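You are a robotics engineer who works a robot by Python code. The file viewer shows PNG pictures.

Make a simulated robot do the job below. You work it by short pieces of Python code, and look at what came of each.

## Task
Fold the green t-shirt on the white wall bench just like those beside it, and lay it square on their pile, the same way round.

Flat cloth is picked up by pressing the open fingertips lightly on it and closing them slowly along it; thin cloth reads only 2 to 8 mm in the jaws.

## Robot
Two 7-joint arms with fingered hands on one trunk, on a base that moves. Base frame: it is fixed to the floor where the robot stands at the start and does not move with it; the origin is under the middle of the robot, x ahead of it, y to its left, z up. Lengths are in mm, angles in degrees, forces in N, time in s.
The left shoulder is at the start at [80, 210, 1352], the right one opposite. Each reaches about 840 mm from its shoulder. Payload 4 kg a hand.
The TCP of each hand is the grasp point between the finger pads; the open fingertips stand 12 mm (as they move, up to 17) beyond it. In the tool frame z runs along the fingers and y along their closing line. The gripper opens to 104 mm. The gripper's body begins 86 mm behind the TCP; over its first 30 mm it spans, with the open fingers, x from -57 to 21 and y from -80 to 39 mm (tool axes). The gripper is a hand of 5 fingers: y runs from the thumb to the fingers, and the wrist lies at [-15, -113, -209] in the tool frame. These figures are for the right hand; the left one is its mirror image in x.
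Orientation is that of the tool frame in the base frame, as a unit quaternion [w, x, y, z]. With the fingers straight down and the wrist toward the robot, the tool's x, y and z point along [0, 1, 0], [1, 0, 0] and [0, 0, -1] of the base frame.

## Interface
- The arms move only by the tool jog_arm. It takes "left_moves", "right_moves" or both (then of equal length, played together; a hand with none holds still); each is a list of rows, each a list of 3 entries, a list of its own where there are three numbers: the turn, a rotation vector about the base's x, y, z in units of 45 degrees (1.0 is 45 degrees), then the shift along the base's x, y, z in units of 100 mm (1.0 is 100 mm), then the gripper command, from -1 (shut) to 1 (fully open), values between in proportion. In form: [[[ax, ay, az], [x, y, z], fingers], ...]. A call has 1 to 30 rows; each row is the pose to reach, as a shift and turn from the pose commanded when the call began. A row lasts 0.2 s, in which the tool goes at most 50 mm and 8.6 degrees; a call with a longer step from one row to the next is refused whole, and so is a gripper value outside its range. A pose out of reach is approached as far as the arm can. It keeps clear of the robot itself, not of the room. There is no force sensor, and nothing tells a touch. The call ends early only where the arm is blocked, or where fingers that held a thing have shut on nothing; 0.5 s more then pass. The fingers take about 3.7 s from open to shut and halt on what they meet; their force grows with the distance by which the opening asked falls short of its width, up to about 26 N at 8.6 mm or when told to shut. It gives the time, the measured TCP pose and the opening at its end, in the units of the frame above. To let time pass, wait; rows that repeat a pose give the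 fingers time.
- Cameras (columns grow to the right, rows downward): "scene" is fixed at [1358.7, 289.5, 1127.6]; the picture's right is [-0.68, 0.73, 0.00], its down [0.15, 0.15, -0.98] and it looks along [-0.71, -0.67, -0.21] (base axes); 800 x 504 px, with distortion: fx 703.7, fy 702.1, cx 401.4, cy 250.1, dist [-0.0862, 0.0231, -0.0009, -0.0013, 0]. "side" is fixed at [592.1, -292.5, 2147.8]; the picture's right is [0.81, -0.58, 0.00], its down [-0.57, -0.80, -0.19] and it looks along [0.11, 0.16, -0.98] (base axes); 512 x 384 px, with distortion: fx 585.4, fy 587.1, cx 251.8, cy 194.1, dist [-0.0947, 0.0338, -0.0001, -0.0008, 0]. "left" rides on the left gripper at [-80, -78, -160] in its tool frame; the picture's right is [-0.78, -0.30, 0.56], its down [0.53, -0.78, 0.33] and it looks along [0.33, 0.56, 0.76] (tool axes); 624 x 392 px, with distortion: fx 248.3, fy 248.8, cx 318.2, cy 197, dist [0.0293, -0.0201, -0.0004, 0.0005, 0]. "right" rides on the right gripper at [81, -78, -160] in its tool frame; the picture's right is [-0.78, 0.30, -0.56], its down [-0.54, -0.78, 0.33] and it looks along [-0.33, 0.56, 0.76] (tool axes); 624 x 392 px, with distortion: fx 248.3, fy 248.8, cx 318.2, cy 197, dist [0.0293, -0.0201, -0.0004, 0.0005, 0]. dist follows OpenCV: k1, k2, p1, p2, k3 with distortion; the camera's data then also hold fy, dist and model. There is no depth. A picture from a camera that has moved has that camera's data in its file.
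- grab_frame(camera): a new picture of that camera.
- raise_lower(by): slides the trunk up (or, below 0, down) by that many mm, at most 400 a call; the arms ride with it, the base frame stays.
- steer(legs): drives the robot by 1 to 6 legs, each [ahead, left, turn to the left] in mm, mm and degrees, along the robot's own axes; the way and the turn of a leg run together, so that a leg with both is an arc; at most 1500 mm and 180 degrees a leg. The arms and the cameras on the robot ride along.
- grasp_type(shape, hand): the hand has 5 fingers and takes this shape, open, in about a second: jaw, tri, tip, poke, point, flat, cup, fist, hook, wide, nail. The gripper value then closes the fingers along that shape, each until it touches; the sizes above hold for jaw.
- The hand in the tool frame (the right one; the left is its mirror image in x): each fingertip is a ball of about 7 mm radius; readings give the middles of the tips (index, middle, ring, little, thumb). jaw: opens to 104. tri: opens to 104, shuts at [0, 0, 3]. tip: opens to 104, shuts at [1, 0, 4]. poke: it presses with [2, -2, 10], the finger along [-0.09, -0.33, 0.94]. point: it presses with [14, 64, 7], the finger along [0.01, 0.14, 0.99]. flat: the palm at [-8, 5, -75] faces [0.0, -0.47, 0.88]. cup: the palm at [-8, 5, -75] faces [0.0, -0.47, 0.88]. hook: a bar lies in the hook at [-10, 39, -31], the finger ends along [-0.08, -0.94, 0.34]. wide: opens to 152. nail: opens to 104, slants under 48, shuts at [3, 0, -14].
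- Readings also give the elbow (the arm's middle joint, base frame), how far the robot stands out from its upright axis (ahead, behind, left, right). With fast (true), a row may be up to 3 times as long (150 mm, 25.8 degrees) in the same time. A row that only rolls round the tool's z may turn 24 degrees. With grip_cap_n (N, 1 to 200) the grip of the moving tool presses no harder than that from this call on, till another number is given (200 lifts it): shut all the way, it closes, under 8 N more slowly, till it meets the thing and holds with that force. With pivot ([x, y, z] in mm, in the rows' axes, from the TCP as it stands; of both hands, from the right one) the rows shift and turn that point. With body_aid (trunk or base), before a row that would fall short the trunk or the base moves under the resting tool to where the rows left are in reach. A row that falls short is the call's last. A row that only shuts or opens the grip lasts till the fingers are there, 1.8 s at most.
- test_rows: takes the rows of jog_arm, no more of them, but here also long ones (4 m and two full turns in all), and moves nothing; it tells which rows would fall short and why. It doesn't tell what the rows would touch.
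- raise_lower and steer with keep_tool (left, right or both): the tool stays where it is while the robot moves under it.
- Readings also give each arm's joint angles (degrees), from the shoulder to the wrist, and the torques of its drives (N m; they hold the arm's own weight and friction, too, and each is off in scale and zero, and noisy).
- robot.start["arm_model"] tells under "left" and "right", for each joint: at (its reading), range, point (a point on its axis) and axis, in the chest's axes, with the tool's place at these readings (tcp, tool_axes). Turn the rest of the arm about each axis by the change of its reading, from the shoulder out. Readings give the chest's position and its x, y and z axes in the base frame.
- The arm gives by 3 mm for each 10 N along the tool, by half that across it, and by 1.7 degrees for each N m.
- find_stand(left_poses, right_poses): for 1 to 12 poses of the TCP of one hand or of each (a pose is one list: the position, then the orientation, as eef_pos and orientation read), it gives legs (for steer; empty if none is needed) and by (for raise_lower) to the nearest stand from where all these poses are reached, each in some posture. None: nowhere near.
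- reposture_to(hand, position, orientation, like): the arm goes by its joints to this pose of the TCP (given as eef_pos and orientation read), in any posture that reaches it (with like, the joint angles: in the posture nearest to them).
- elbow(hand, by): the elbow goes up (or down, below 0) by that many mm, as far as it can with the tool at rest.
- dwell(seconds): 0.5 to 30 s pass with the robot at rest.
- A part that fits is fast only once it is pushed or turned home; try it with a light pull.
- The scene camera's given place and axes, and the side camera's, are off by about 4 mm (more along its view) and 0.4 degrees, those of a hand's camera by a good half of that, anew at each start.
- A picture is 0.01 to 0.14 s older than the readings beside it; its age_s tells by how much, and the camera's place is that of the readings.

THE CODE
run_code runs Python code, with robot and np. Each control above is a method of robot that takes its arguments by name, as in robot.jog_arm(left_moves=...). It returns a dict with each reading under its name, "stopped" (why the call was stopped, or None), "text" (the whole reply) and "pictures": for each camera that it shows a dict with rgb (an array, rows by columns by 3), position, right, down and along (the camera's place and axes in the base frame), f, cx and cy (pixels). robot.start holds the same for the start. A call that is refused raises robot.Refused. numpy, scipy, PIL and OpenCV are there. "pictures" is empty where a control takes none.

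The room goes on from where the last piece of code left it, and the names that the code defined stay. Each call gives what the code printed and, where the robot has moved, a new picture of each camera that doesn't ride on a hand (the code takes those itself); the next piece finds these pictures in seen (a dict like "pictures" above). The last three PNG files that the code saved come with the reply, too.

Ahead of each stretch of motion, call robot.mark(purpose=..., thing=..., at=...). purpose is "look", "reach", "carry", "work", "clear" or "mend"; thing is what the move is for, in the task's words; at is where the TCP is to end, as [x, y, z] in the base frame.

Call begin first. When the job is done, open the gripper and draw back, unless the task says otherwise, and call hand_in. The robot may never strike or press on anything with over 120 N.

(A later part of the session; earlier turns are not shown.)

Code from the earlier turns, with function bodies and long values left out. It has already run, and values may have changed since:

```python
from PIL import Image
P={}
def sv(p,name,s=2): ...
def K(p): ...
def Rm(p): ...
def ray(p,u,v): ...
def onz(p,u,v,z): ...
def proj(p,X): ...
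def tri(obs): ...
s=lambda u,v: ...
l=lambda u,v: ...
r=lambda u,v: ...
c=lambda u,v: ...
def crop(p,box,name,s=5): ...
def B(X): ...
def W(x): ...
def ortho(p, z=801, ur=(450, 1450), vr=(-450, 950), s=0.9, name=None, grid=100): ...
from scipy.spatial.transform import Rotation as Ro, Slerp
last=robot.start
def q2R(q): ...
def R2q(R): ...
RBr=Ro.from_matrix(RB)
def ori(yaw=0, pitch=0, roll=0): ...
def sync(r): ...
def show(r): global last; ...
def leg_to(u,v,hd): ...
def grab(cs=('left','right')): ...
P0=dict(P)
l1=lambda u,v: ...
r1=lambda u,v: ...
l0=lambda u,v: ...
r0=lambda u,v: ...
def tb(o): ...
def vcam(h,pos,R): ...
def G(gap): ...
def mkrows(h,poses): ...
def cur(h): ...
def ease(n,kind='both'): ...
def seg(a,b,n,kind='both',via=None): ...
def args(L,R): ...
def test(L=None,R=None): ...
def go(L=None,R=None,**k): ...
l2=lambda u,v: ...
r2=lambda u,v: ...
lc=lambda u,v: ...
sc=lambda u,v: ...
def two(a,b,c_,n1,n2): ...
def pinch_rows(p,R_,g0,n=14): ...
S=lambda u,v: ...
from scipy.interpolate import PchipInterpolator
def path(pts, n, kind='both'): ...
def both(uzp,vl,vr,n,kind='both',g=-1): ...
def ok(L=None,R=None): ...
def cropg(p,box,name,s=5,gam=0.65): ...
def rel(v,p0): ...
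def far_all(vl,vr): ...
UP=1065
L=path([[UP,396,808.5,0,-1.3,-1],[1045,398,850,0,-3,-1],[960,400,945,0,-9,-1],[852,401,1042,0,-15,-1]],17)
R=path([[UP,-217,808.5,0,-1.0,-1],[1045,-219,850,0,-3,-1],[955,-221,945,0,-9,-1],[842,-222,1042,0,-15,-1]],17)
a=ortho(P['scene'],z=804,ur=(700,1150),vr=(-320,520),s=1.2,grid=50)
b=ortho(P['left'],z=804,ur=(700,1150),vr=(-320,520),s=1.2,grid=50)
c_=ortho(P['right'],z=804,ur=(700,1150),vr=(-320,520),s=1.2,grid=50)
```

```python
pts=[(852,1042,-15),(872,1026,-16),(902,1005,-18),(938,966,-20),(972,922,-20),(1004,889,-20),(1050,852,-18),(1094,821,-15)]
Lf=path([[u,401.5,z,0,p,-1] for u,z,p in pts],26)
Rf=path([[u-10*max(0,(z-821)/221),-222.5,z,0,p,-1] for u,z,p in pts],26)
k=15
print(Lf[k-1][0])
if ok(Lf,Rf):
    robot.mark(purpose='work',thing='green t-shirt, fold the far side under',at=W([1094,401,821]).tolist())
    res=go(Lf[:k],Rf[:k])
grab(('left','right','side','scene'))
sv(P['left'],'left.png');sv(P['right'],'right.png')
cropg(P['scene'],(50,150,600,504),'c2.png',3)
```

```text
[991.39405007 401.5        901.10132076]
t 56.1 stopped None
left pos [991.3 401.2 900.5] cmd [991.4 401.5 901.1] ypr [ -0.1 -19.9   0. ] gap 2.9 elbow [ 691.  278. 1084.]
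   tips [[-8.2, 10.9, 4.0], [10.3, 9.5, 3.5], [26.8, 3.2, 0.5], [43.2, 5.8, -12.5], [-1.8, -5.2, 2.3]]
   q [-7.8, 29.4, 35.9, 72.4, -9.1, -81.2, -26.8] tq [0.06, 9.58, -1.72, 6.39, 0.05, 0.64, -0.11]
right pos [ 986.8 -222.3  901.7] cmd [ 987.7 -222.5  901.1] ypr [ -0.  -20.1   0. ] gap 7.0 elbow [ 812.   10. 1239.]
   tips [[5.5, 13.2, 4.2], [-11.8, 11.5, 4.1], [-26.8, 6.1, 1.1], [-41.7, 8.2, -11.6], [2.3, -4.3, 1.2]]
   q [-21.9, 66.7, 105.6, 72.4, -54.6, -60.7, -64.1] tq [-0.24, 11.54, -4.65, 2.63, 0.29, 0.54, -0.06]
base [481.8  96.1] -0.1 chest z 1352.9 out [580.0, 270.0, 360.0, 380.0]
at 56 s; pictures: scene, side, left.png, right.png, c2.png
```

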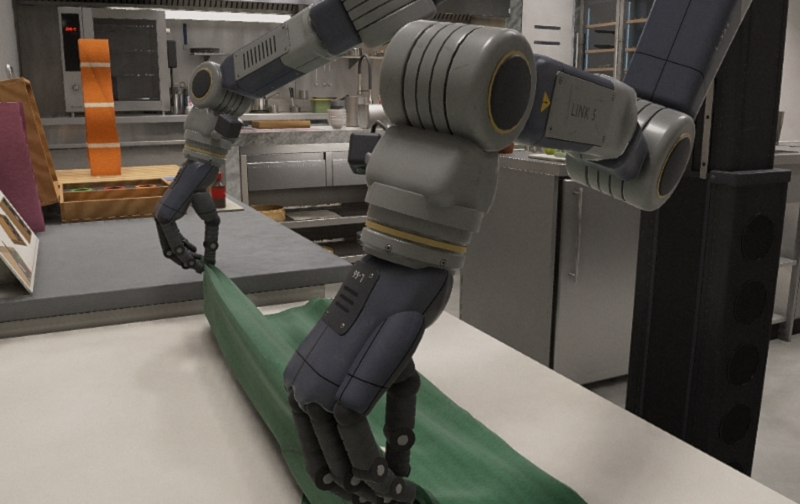

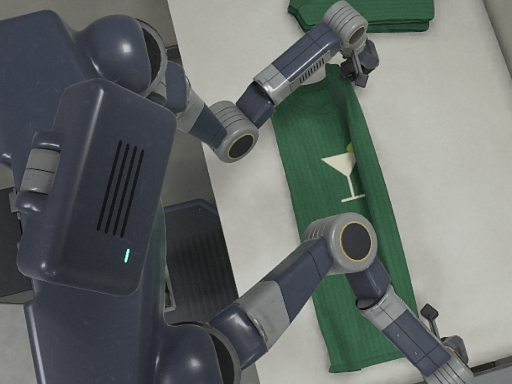

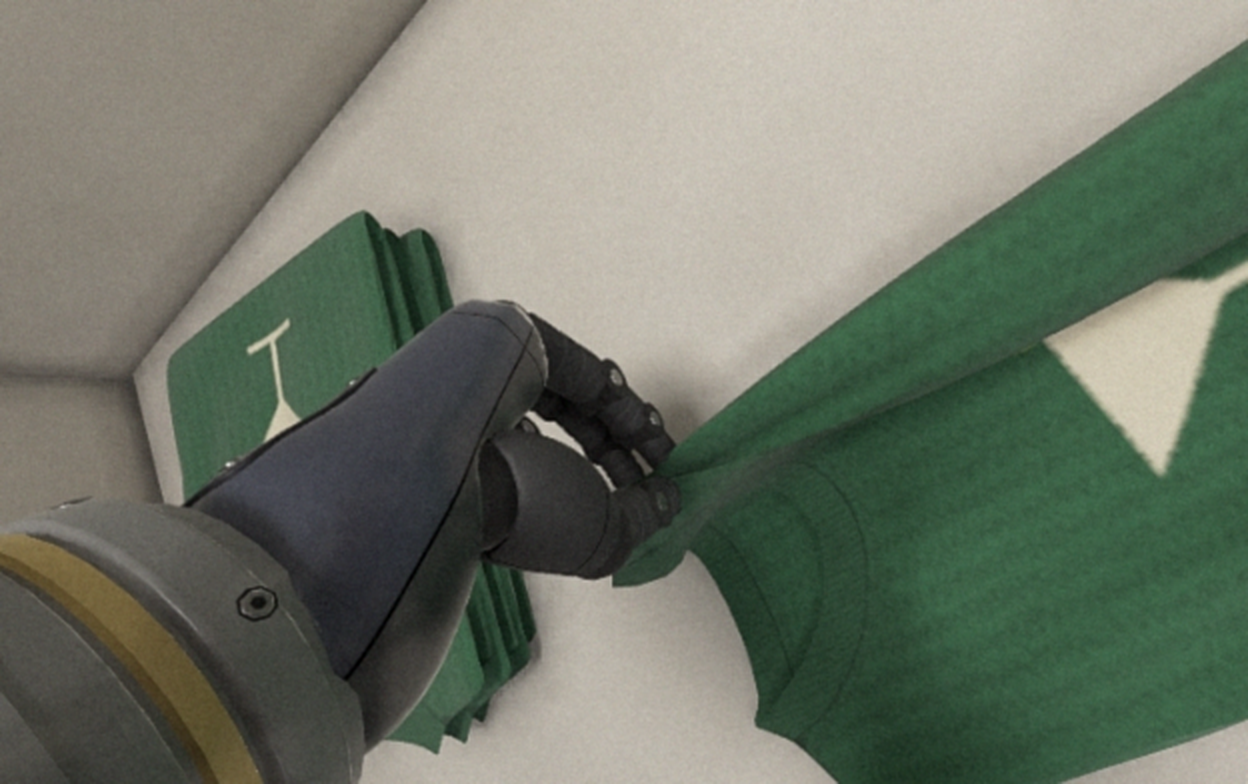

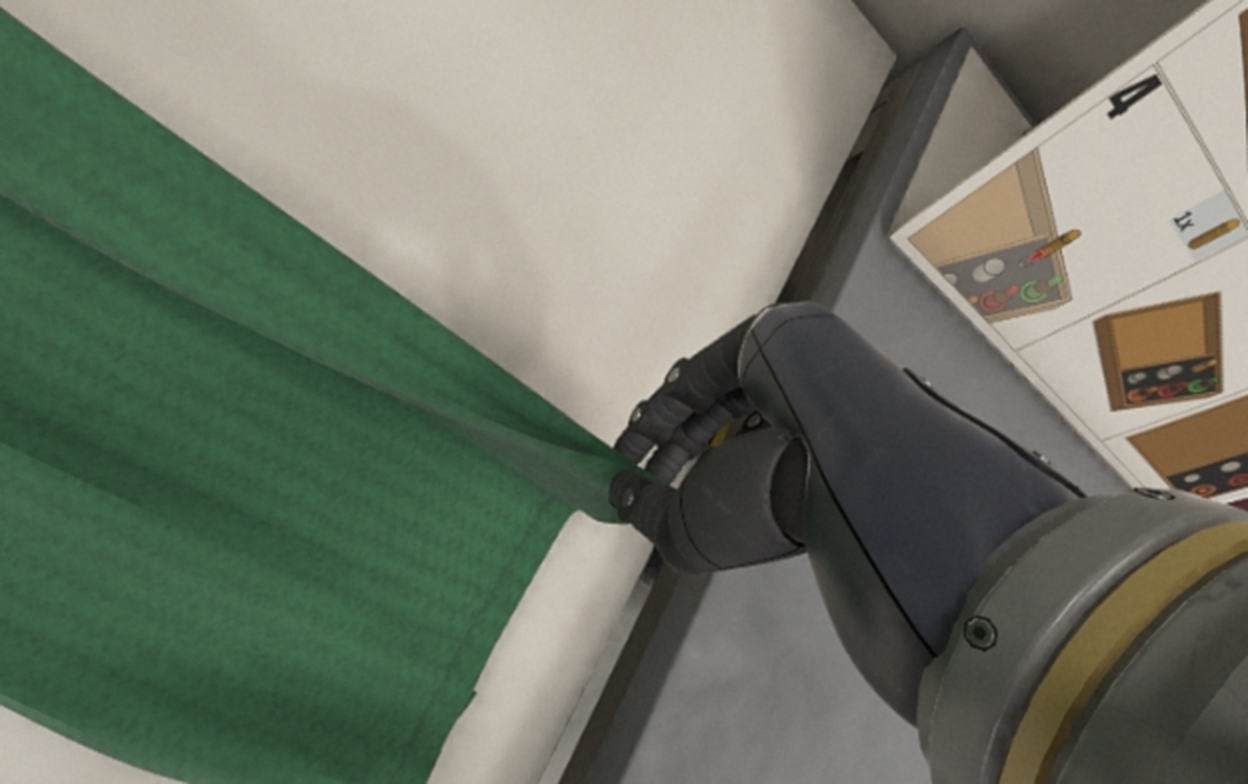

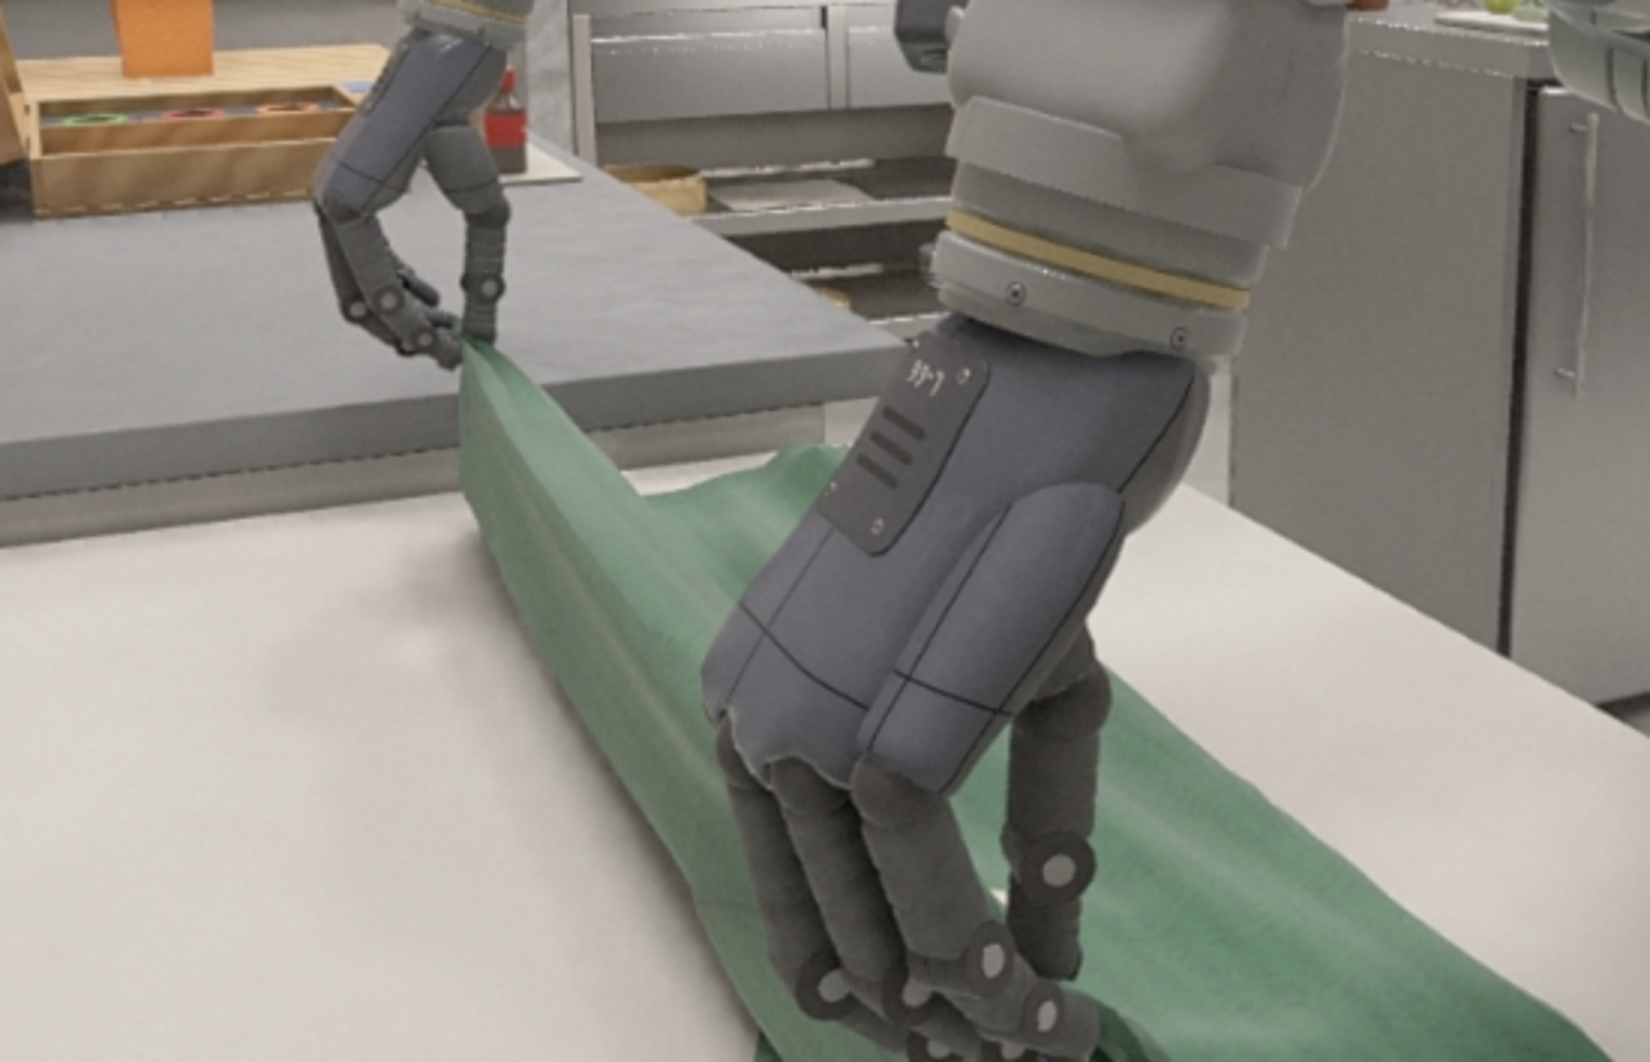

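```python
pts=[(1004,889,-20),(1050,853,-20),(1097,821,-20)]
L=path([[*cur('left')[0],0,-20,-1]]+[[u,401.5,z,0,p,-1] for u,z,p in pts],12)
R=path([[*cur('right')[0],0,-20,-1]]+[[u,-222.5,z,0,p,-1] for u,z,p in pts],12)
if ok(L,R):
    res=go(L,R)
grab(('left','right','side','scene'))
sv(P['left'],'left.png');sv(P['right'],'right.png')
ortho(P['side'],z=808,name='o1.png',ur=(700,1250),vr=(-320,560),s=1.4,grid=50)
```

```text
t 60.3 stopped None
left pos [1098.   400.9  820.6] cmd [1097.   401.5  821. ] ypr [ -0.1 -19.9   0. ] gap 2.9 elbow [ 790.  329. 1160.]
   tips [[-8.2, 10.9, 4.0], [10.3, 9.5, 3.5], [26.8, 3.2, 0.5], [43.2, 5.8, -12.5], [-1.8, -5.2, 2.3]]
   q [7.7, 53.3, 30.0, 15.2, -19.8, -50.3, -19.4] tq [0.38, 14.31, -0.93, 5.89, -0.05, 0.6, -0.09]
right pos [1096.9 -222.5  821.2] cmd [1097.  -222.5  821. ] ypr [  0.1 -20.    0.1] gap 7.0 elbow [ 821. -122. 1202.]
   tips [[5.5, 13.2, 4.2], [-10.9, 12.0, 3.4], [-26.8, 6.1, 1.1], [-41.7, 8.2, -11.6], [2.3, -4.3, 1.2]]
   q [6.6, 59.8, 88.6, 13.2, -72.2, -45.3, -27.1] tq [0.13, 14.37, -1.02, 1.44, 0.03, 0.53, -0.02]
base [481.8  96.1] -0.1 chest z 1352.9 out [690.0, 270.0, 360.0, 390.0]
at 60 s; pictures: scene, side, left.png, right.png, o1.png
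```

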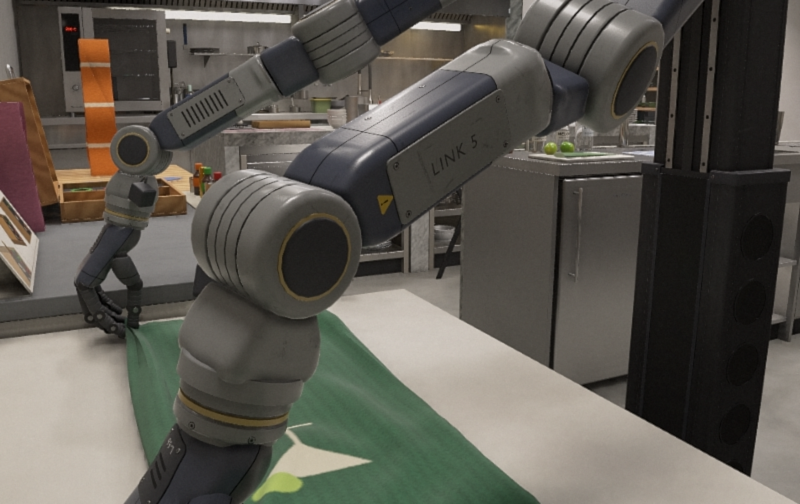

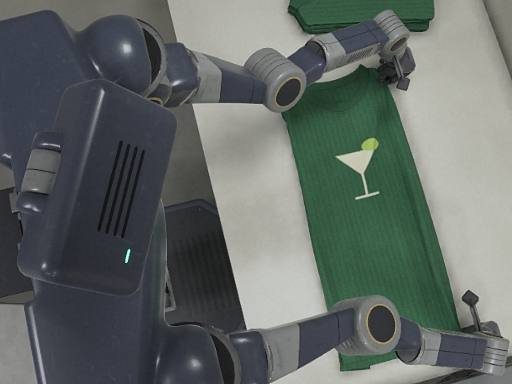

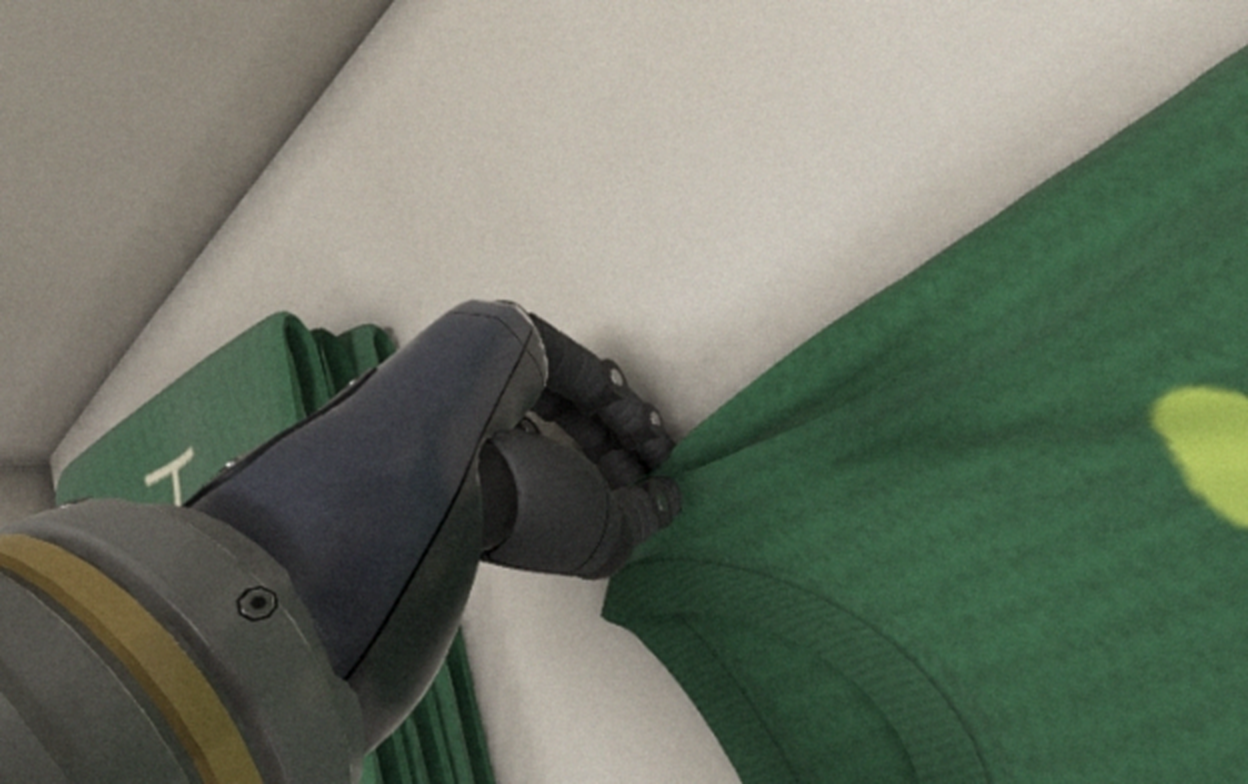

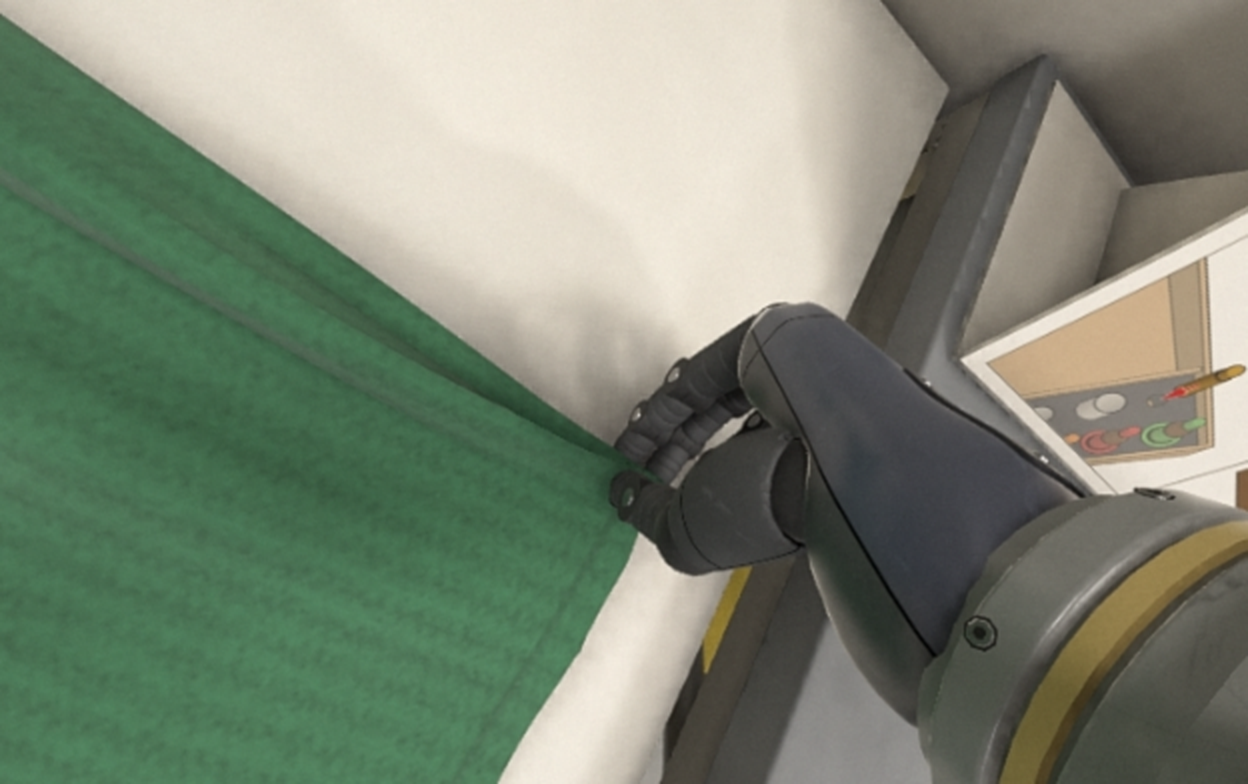

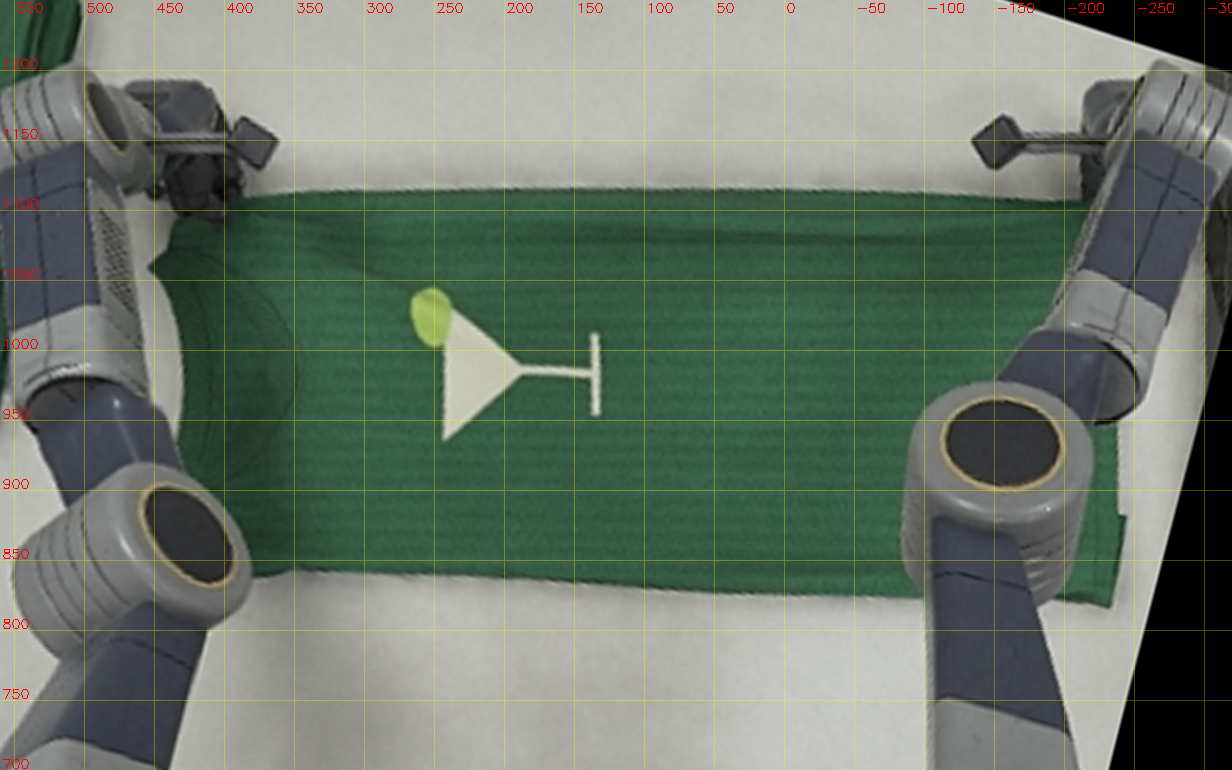

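```python
for pos,yaw,pit in [((1007,200,1069),0,0),((887,398,813),0,0),((1094,401,1061),0,0),((966,402,953),0,16),((852,400,1042),0,-15),((812,403,821),0,16)]:
    print(pos,(2*proj(vcam('left',pos,ori(yaw,pit)),P0['scene']['position'])).round())
AM=robot.start['arm_model']
def fk(h,q):
    m=AM[h];Rr=np.eye(3);t=np.zeros(3);pts=[];axs=[]
    for i in range(7):
        a=np.array(m['axis'][i]);p=np.array(m['point'][i])
        pts.append(Rr@p+t);axs.append(Rr@a)
        Ri=Ro.from_rotvec(a/np.linalg.norm(a)*np.radians(q[i]-m['at'][i])).as_matrix()
        t=Rr@(p-Ri@p)+t;Rr=Rr@Ri
    return Rr@np.array(m['tcp'])+t,Rr@np.array(m['tool_axes']).T,np.array(pts),np.array(axs)
def chest(bu,bv,hd,z):
    Rc=Ro.from_euler('z',hd,degrees=True).as_matrix();return np.array([bu,bv,z])+Rc@np.array([3,0,0]),Rc
for h in('left','right'):
    o,Rc=chest(481.8,96.1,-0.1,1352.9);p,Rr,pts,_=fk(h,last[h+'_joint angles']);print(h,(o+Rc@p).round(),(o+Rc@pts[3]).round())
from scipy.optimize import least_squares
def ik(h,base,pos,R_,q0,wq=0.02):
    o,Rc=chest(*base);pt=Rc.T@(np.array(pos,float)-o);Rt=Rc.T@(RBr.inv()*R_).as_matrix()
    rg=np.array(AM[h]['range']);mid=rg.mean(1);hw=(rg[:,1]-rg[:,0])/2
    def f(q):
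        p,Rr,_,_=fk(h,q)
        return np.r_[p-pt,Ro.from_matrix(Rr@Rt.T).as_rotvec(degrees=True)*4,wq*(q-q0),1.0*((q-mid)/hw)**3]
    s_=least_squares(f,np.clip(q0,rg[:,0]+1,rg[:,1]-1),bounds=(rg[:,0],rg[:,1]))
    p,Rr,pts,_=fk(h,s_.x);e=np.linalg.norm(f(s_.x)[:6])
    return s_.x,e,(pts@Rc.T+o),np.min(np.minimum(s_.x-rg[:,0],rg[:,1]-s_.x))
QN=np.array([-10,20,10,90,0,-60,0.])
def chk(base,poses,q0=None):
    for h in poses:
        q=(q0 or {}).get(h,QN)
        for pos,yaw,pit in poses[h]:
            q,e,pts,mg=ik(h,base,pos,ori(yaw,pit),q)
            print(h,pos,yaw,pit,'err %.1f marg %.0f'%(e,mg),q.round().astype(int).tolist(),'elb',pts[3].round(),'wr',pts[5].round())
pick={'left':[((1090,95,815),-90,0),((1090,250,1200),-70,0)],'right':[((858,95,815),-90,0),((858,250,1200),-70,0)]}
for base in [(560,400,-35,1352),(600,400,-20,1352),(620,450,-30,1300),(600,300,-10,1352)]:
    print(base);chk(base,pick)
```

```text
(1007, 200, 1069) [[ 35. 630.]]
(887, 398, 813) [[-20000. -20000.]]
(1094, 401, 1061) [[ 79. 658.]]
(966, 402, 953) [[ 58. 410.]]
(852, 400, 1042) [[-13. 344.]]
(812, 403, 821) [[ -3. 194.]]
left [1099.  397.  824.] [ 792.  326. 1161.]
right [1096. -226.  825.] [ 821. -125. 1202.]
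(560, 400, -35, 1352)
left (1090, 95, 815) -90 0 err 0.0 marg 20 [-10, 45, 15, 22, 28, -48, -73] elb [ 882.  383. 1125.] wr [1105.  208. 1024.]
left (1090, 250, 1200) -70 0 err 0.0 marg 0 [11, 50, -5, 98, 31, -115, -21] elb [ 946.  440. 1145.] wr [1065.  362. 1409.]
right (858, 95, 815) -90 0 err 0.0 marg 30 [-37, 11, -3, 69, -36, -85, 100] elb [ 545.  182. 1054.] wr [ 843.  209. 1024.]
right (858, 250, 1200) -70 0 err 0.0 marg 0 [-93, 56, 37, 101, -87, -115, 39] elb [ 623.  393. 1173.] wr [ 805.  352. 1409.]
(600, 400, -20, 1352)
left (1090, 95, 815) -90 0 err 4.9 marg 0 [-26, 56, 25, 2, 19, -38, -75] elb [ 907.  392. 1170.] wr [1100.  212. 1026.]
left (1090, 250, 1200) -70 0 err 0.0 marg 0 [-39, 59, 37, 93, -9, -115, -46] elb [ 865.  350. 1185.] wr [1065.  362. 1409.]
right (858, 95, 815) -90 0 err 0.0 marg 29 [-18, -7, -9, 87, -38, -86, 101] elb [ 546.  174. 1057.] wr [ 843.  209. 1024.]
right (858, 250, 1200) -70 0 err 0.0 marg 0 [-99, 55, 45, 118, -102, -115, 35] elb [ 635.  411. 1169.] wr [ 805.  352. 1409.]
(620, 450, -30, 1300)
left (1090, 95, 815) -90 0 err 0.0 marg 30 [-23, 45, 7, 32, 25, -51, -54] elb [ 910.  432. 1073.] wr [1105.  208. 1024.]
left (1090, 250, 1200) -70 0 err 0.0 marg 0 [2, 61, -17, 96, 35, -115, -3] elb [1020.  480. 1136.] wr [1065.  362. 1409.]
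right (858, 95, 815) -90 0 err 0.0 marg 28 [-20, -4, -5, 94, -37, -87, 86] elb [ 544.  233. 1002.] wr [ 843.  209. 1024.]
right (858, 250, 1200) -70 0 err 0.0 marg 0 [-91, 63, 35, 118, -104, -115, 17] elb [ 699.  462. 1150.] wr [ 805.  352. 1409.]
(600, 300, -10, 1352)
left (1090, 95, 815) -90 0 err 0.1 marg 19 [-29, 46, 14, 21, 29, -51, -78] elb [ 869.  362. 1129.] wr [1105.  208. 1024.]
left (1090, 250, 1200) -70 0 err 0.0 marg 0 [-8, 51, -4, 94, 34, -115, -26] elb [ 928.  427. 1150.] wr [1065.  362. 1409.]
right (858, 95, 815) -90 0 err 0.0 marg 16 [-20, -8, -20, 88, -35, -99, 120] elb [ 583.   62. 1058.] wr [ 843.  208. 1024.]
right (858, 250, 1200) -70 0 err 12.2 marg 0 [-107, 65, 53, 107, -110, -115, 54] elb [ 594.  341. 1213.] wr [ 819.  347. 1413.]
at 60 s; pictures: none, as the robot has not moved
```

```python
def rel2(v):
    a=path([[1097,v,821,0,-20,-1],[1104,v,822,0,-17,G(22)],[1112,v,825,0,-13,G(46)]],8,'lin')
    b=path([[1112,v,825,0,-13,G(46)],[1114,v,855,0,-8,G(62)],[1095,v,905,0,-2,G(76)],[1050,v,945,0,0,G(78)]],9)
    return a+b
L=rel2(401.5);R=rel2(-222.5)
if ok(L,R):
    robot.mark(purpose='clear',thing='green t-shirt, far fold',at=W([1050,401,945]).tolist())
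    res=go(L,R)
grab(('left','right','side','scene'))
sv(P['left'],'left.png');sv(P['right'],'right.png')
ortho(P['side'],z=808,name='o1.png',ur=(700,1250),vr=(-320,560),s=1.4,grid=50)
```

```text
t 64.8 stopped None
left pos [1050.1  401.2  945.2] cmd [1050.   401.5  945. ] ypr [-0.1 -0.1 -0.1] gap 79.4 elbow [ 681.  274. 1079.]
   tips [[-6.3, 45.1, 5.5], [10.9, 45.4, 3.6], [28.3, 46.2, 0.0], [42.4, 47.3, -14.1], [-0.2, -47.0, 2.6]]
   q [-10.3, 27.4, 38.4, 79.5, 1.0, -68.6, -30.0] tq [0.34, 10.34, -1.99, 5.9, 0.39, 0.73, -0.08]
right pos [1049.3 -222.2  945.1] cmd [1050.  -222.5  945. ] ypr [-0.1 -0.1  0.1] gap 79.4 elbow [ 816.   19. 1261.]
   tips [[5.8, 45.2, 5.1], [-11.1, 46.2, 3.9], [-28.2, 45.9, 1.0], [-42.2, 45.1, -13.3], [-0.1, -47.5, 2.4]]
   q [-23.4, 70.9, 109.1, 78.7, -34.0, -55.8, -80.7] tq [0.07, 11.37, -4.87, 1.3, 0.61, 0.26, 0.08]
base [481.8  96.1] -0.1 chest z 1352.6 out [640.0, 270.0, 370.0, 380.0]
at 65 s; pictures: scene, side, left.png, right.png, o1.png
```

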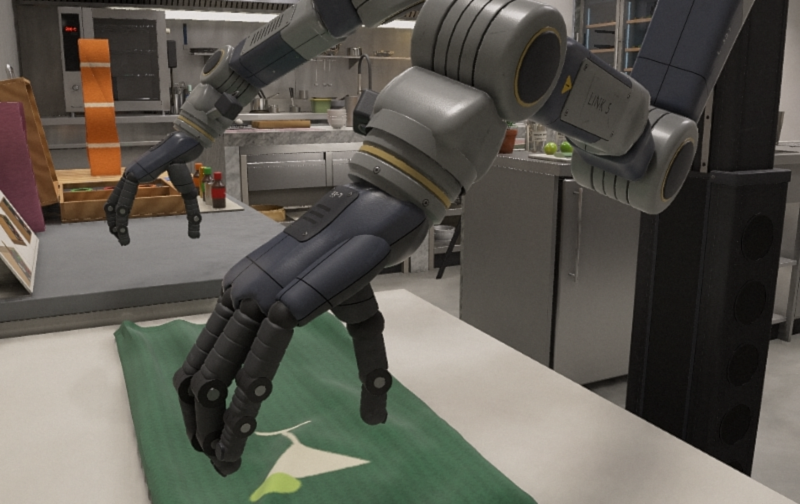

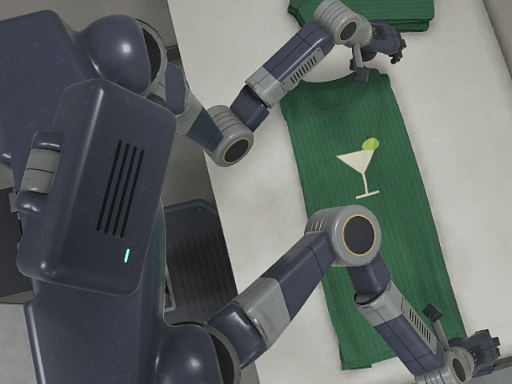

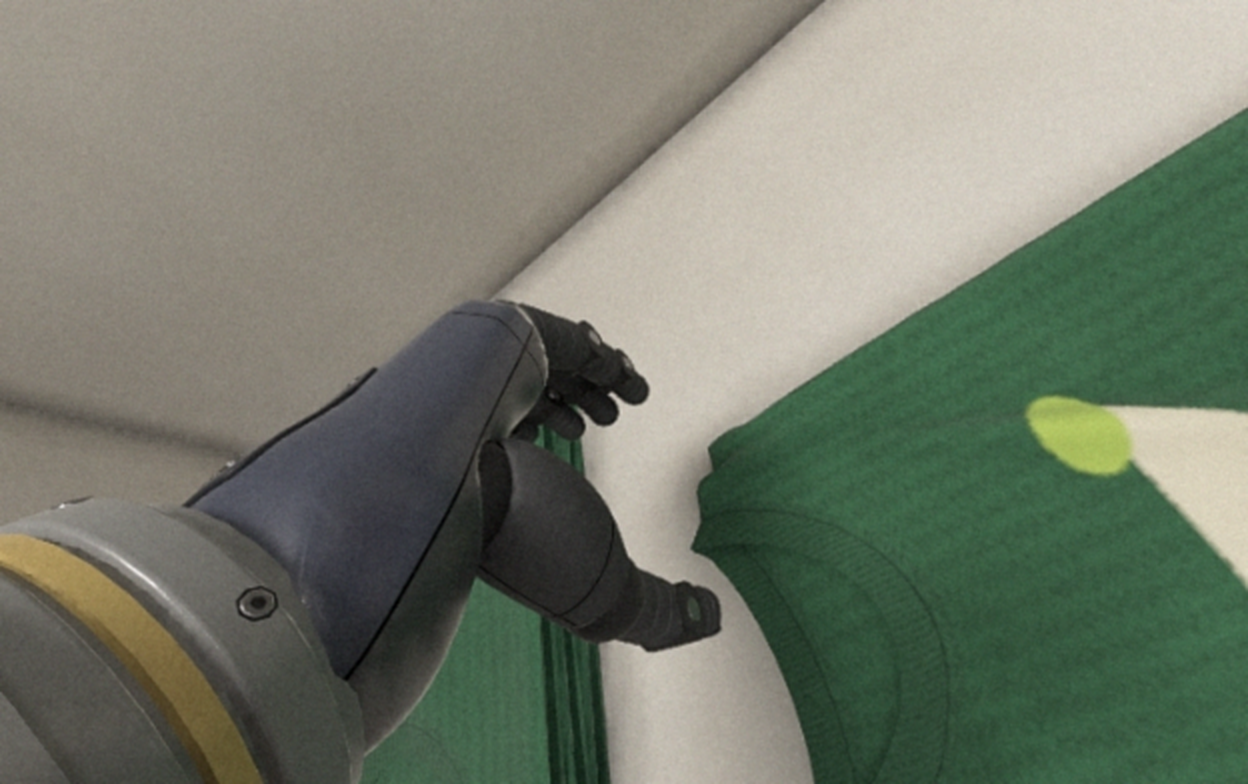

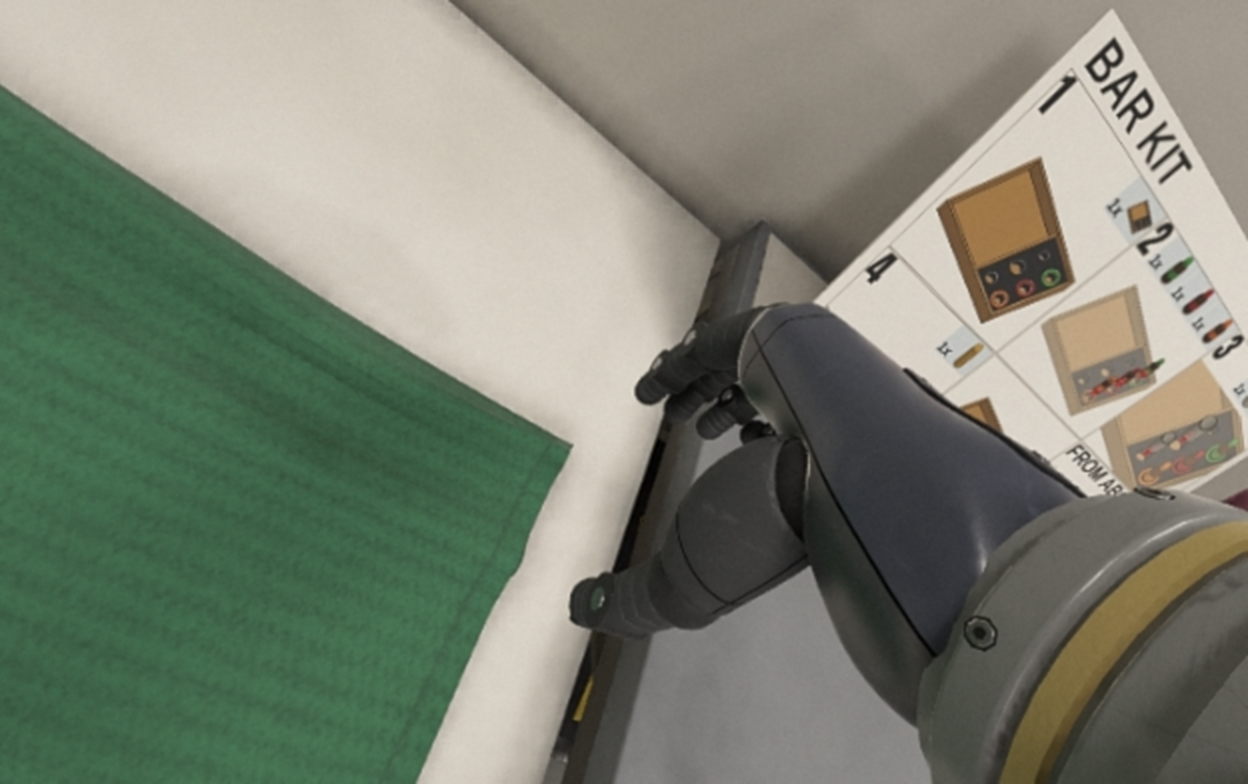

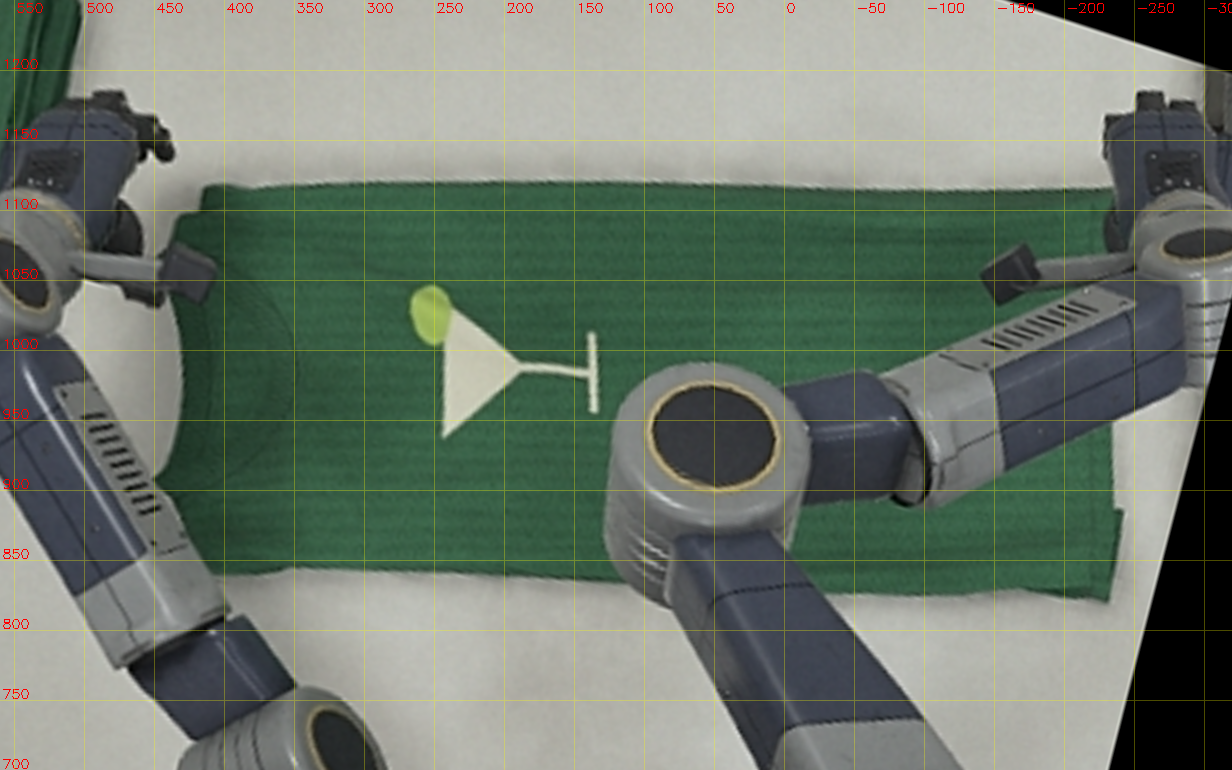

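```python
def track(h,base,q,poses,sub=3,verbose=False):
    o,Rc=chest(*base);rg=np.array(AM[h]['range']);q=np.array(q,float);log=[]
    for pos,R_,g in poses:
        pt=Rc.T@(np.array(pos,float)-o);Rt=Rc.T@(RBr.inv()*R_).as_matrix()
        for it in range(8):
            p,Rr,pts,ax=fk(h,q)
            e=np.r_[(pt-p)/1000,Ro.from_matrix(Rt@Rr.T).as_rotvec()*0.3]
            if np.linalg.norm(e)<2e-4:break
            J=np.vstack([np.cross(ax,(p-pts)/1000).T,ax.T*0.3])
            free=np.ones(7,bool)
            for _ in range(3):
                Jf=J*free;dq=np.degrees(Jf.T@np.linalg.solve(Jf@Jf.T+1e-4*np.eye(6),e))
                bad=((q+dq>rg[:,1])|(q+dq<rg[:,0]))&free
                if not bad.any():break
                free&=~bad
            q=np.clip(q+dq,rg[:,0],rg[:,1])
        p,Rr,pts,ax=fk(h,q)
        log.append((q.copy(),np.linalg.norm(pt-p)+3*np.degrees(np.linalg.norm(Ro.from_matrix(Rt@Rr.T).as_rotvec())),pts@Rc.T+o))
    return log
def lin(a,b,n=12): return seg((a[0],ori(a[1],a[2]),0),(b[0],ori(b[1],b[2]),0),n,'lin')
b0=(539.6,97.4,0,1352)
lg=track('left',b0,[-12.5,18.3,-7.8,114.6,-9.9,-97.6,16.3],lin(((1007,200,1069),0,0),((884,405,986),48,0)));print(lg[-1][0].round(),'real [1.3,-16.3,5.1,127.1,-22.8,-82.2,39.5]')
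lg=track('left',b0,[1.3,-16.3,5.1,127.1,-22.8,-82.2,39.5],lin(((884,405,986),48,0),((887,398,813),0,0)));print(lg[-1][0].round(),'real [-16.1,-24.6,30.5,95,27.8,-38.4,-24.5]')
lg=track('right',b0,[-50.6,67.0,87.9,133.8,-37.6,-98.1,-72.2],lin(((930,-155,1117),0,0),((884,-212,986),0,0)));print(lg[-1][0].round(),'real [-45.3, 52.0, 121.3, 125.0, -5.5, -90.9, -89.6]')
lg=track('right',b0,[-45.2, 41.4, 136.5, 93.7, 9.7, -67.0, -102.4],lin(((887,-217,813),0,0),((1094,-220,1061),0,0)));print(lg[-1][0].round(),'real [-29.1, 70.4, 88.3, 93.8, -36.8, -77.0, -67.3]')
lg=track('left',b0,[-17.2, -19.3, 37.8, 111.1, 31.9, -45.5, -25.1],lin(((966,402,953),0,16),((863,402,867),0,18)));print(lg[-1][0].round(),'real [-25.6, -45.8, 28.1, 102.3, 55.4, -8.7, -35.8]')
```

```text
[  1. -14.   5. 126. -23. -83.  39.] real [1.3,-16.3,5.1,127.1,-22.8,-82.2,39.5]
[-16. -23.  31.  94.  27. -40. -25.] real [-16.1,-24.6,30.5,95,27.8,-38.4,-24.5]
[-46.  52. 120. 124.  -6. -90. -88.] real [-45.3, 52.0, 121.3, 125.0, -5.5, -90.9, -89.6]
[-28.  72.  89.  92. -38. -75. -67.] real [-29.1, 70.4, 88.3, 93.8, -36.8, -77.0, -67.3]
[-24. -44.  29. 102.  56. -10. -38.] real [-25.6, -45.8, 28.1, 102.3, 55.4, -8.7, -35.8]
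at 65 s; pictures: none, as the robot has not moved
```

```python
def pair(cu,cv,z,yaw,pit,hw=116,g=-1):
    n=np.array([-np.sin(np.radians(yaw)),np.cos(np.radians(yaw))])
    return {'left':[cu+hw*n[0],cv+hw*n[1],z,yaw,pit,g],'right':[cu-hw*n[0],cv-hw*n[1],z,yaw,pit,g]}
def ppath(pts,n,kind='both',hw=116):
    # pts rows: cu,cv,z,yaw,pitch,g(,hw)
    pts=np.array([list(p)+([hw] if len(p)==6 else []) for p in pts],float)
    d=np.r_[0,np.cumsum(np.linalg.norm(np.diff(pts[:,:3],axis=0),axis=1)+2.5*np.abs(np.diff(pts[:,3]))+1e-6)]
    f=PchipInterpolator(d/d[-1],pts);o={'left':[],'right':[]}
    for t in ease(n,kind):
        x=f(min(t,1));pr_=pair(*x[:5],hw=x[6])
        for h in o:o[h].append((np.array(pr_[h][:3]),ori(x[3],x[4]),float(np.clip(x[5],-1,1))))
    return o
def segd(a,b,c_,d):
    t=np.linspace(0,1,12)[:,None];A=a+(b-a)*t;C=c_+(d-c_)*t
    return np.min(np.linalg.norm(A[:,None]-C[None],axis=2))
def evalp(base,q,pp,name='',pr=True):
    lg={h:track(h,base,q[h],pp[h]) for h in pp};o,Rc=chest(*base);out={}
    arm=1e9
    if len(pp)==2:
        for a,b in zip(lg['left'],lg['right']):
            for i,j in((1,3),(3,5),(5,6)):
                for k,m in((1,3),(3,5),(5,6)):arm=min(arm,segd(a[2][i],a[2][j],b[2][k],b[2][m]))
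    worst=1e9
    for h in pp:
        rg=np.array(AM[h]['range']);Q=np.array([x[0] for x in lg[h]]);mg=np.minimum(Q-rg[:,0],rg[:,1]-Q).min(0)
        err=max(x[1] for x in lg[h]);pts=np.array([x[2] for x in lg[h]])
        rel=(pts[:,[3,5]]-o)@Rc
        dbox=np.linalg.norm(np.maximum(0,np.maximum(np.array([-250,-130,-110])-rel,rel-np.array([170,130,250]))),axis=2).min()
        if pr:print(name,h,'err %.1f'%err,'marg',int(mg.min()),'J%d'%(mg.argmin()+1),'end',Q[-1].round().astype(int).tolist(),'maxv',int(pts[:,3:,1].max()),'elbz',int(pts[:,3,2].min()),'chest',int(dbox),'arms',int(arm))
        out[h]=Q[-1];worst=min(worst,mg.min()-err*3,(dbox-60)/2,(arm-130)/2)
    return out,worst
def ride(b1,b2,x):
    o1,R1=chest(*b1);o2,R2=chest(*b2);p=o2+R2@R1.T@(np.array(x[:3],float)-o1)
    return [*p,x[3]+b2[2]-b1[2],*x[4:]]
bnow=(481.8,96.1,-0.1,1352.6)
qnow={h:np.array(last[h+'_joint angles']) for h in('left','right')}
def simA(A,carry,natural,pr=True):
    pp={};hov=pair(976,95,900,-90,0)
    for h in('left','right'):
        st=ride(bnow,A,[*cur(h)[0],0,0,0]);pp[h]=path([st,hov[h]],14)
    q,w=evalp(A,qnow,pp if not natural else {'left':pp['left']},'toHover',pr)
    if natural:q['right']=ik('right',A,hov['right'][:3],ori(-90,0),np.array(natural))[0]
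    q,w2=evalp(A,q,ppath([(976,95,900,-90,0,0),(976,95,815,-90,0,0)],4),'down',pr)
    q,w3=evalp(A,q,ppath([(976,95,815,-90,0,0),(976,130,1000,-90,8,0),(976,170,1150,-85,25,0),carry],20),'lift',pr)
    return q,min(w,w2,w3)
for A in [(540,330,-25,1352),(520,350,-35,1352),(560,380,-40,1352)]:
    for nat in (None,[-20,20,0,80,-30,-70,90]):
        print(A,nat);simA(A,(990,230,1205,-45,30,0),nat)
```

```text
(540, 330, -25, 1352) None
toHover left err 0.1 marg 38 J4 end [-18, 44, 23, 41, 19, -68, -71] maxv 423 elbz 1078 chest 148 arms 113
toHover right err 0.1 marg 1 J3 end [-72, 87, 144, 85, 17, 30, -66] maxv 332 elbz 1261 chest 0 arms 113
down left err 0.1 marg 11 J4 end [-13, 50, 25, 14, 21, -50, -83] maxv 346 elbz 1126 chest 149 arms 109
down right err 0.0 marg 1 J3 end [-70, 72, 145, 69, 18, 31, -60] maxv 331 elbz 1275 chest 0 arms 109
lift left err 0.0 marg 12 J6 end [-19, 29, 45, 125, 27, -96, -36] maxv 466 elbz 1083 chest 150 arms 98
lift right err 7.6 marg 0 J1 end [-107, 122, 123, 114, -46, 31, -51] maxv 381 elbz 1285 chest 0 arms 98
(540, 330, -25, 1352) [-20, 20, 0, 80, -30, -70, 90]
toHover left err 0.1 marg 38 J4 end [-18, 44, 23, 41, 19, -68, -71] maxv 423 elbz 1078 chest 148 arms 1000000000
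down left err 0.1 marg 11 J4 end [-13, 50, 25, 14, 21, -50, -83] maxv 346 elbz 1126 chest 149 arms 123
down right err 0.0 marg 10 J6 end [-38, 11, -6, 69, -34, -93, 111] maxv 208 elbz 1053 chest 196 arms 123
lift left err 0.0 marg 12 J6 end [-19, 29, 45, 125, 27, -96, -36] maxv 466 elbz 1083 chest 150 arms 84
lift right err 0.1 marg 1 J6 end [-94, 34, 38, 115, -81, -87, 34] maxv 353 elbz 1053 chest 37 arms 84
(520, 350, -35, 1352) None
toHover left err 0.2 marg 42 J4 end [-10, 43, 27, 45, 17, -70, -72] maxv 378 elbz 1079 chest 158 arms 102
toHover right err 0.2 marg 6 J3 end [-87, 68, 114, 73, -116, -50, 84] maxv 362 elbz 1245 chest 0 arms 102
down left err 0.1 marg 18 J4 end [-5, 46, 28, 21, 19, -53, -83] maxv 338 elbz 1119 chest 159 arms 101
down right err 0.0 marg 21 J1 end [-82, 56, 113, 57, -116, -48, 96] maxv 357 elbz 1191 chest 6 arms 101
lift left err 0.0 marg 9 J6 end [-10, 30, 50, 126, 27, -99, -38] maxv 466 elbz 1086 chest 160 arms 65
lift right err 53.3 marg 0 J1 end [-107, 105, 106, 104, -162, -17, 67] maxv 421 elbz 1198 chest 0 arms 65
(520, 350, -35, 1352) [-20, 20, 0, 80, -30, -70, 90]
toHover left err 0.2 marg 42 J4 end [-10, 43, 27, 45, 17, -70, -72] maxv 378 elbz 1079 chest 158 arms 1000000000
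down left err 0.1 marg 18 J4 end [-5, 46, 28, 21, 19, -53, -83] maxv 338 elbz 1119 chest 159 arms 114
down right err 0.0 marg 15 J6 end [-43, 21, -6, 57, -34, -88, 107] maxv 208 elbz 1064 chest 177 arms 114
lift left err 0.0 marg 9 J6 end [-10, 30, 50, 126, 27, -99, -38] maxv 466 elbz 1086 chest 160 arms 73
lift right err 0.2 marg 0 J6 end [-80, 35, 23, 107, -70, -87, 35] maxv 353 elbz 1065 chest 48 arms 73
(560, 380, -40, 1352) None
toHover left err 0.2 marg 43 J6 end [-13, 35, 28, 56, 18, -71, -66] maxv 385 elbz 1078 chest 160 arms 126
toHover right err 0.1 marg 3 J3 end [-74, 87, 144, 80, 10, 28, -70] maxv 343 elbz 1261 chest 0 arms 126
down left err 0.0 marg 34 J4 end [-10, 37, 29, 37, 20, -56, -76] maxv 357 elbz 1097 chest 160 arms 117
down right err 0.0 marg 2 J3 end [-72, 72, 144, 64, 11, 29, -64] maxv 342 elbz 1272 chest 0 arms 117
lift left err 0.0 marg 10 J6 end [-13, 22, 50, 136, 27, -97, -30] maxv 466 elbz 1068 chest 162 arms 96
lift right err 10.6 marg 0 J1 end [-106, 123, 124, 114, -69, 23, -36] maxv 430 elbz 1283 chest 0 arms 96
(560, 380, -40, 1352) [-20, 20, 0, 80, -30, -70, 90]
toHover left err 0.2 marg 43 J6 end [-13, 35, 28, 56, 18, -71, -66] maxv 385 elbz 1078 chest 160 arms 1000000000
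down left err 0.0 marg 34 J4 end [-10, 37, 29, 37, 20, -56, -76] maxv 357 elbz 1097 chest 160 arms 129
down right err 0.0 marg 17 J6 end [-40, 16, -9, 64, -34, -87, 103] maxv 208 elbz 1057 chest 188 arms 129
lift left err 0.0 marg 10 J6 end [-13, 22, 50, 136, 27, -97, -30] maxv 466 elbz 1068 chest 162 arms 92
lift right err 0.0 marg 0 J6 end [-83, 30, 24, 114, -66, -87, 30] maxv 353 elbz 1058 chest 25 arms 92
at 65 s; pictures: none, as the robot has not moved
```

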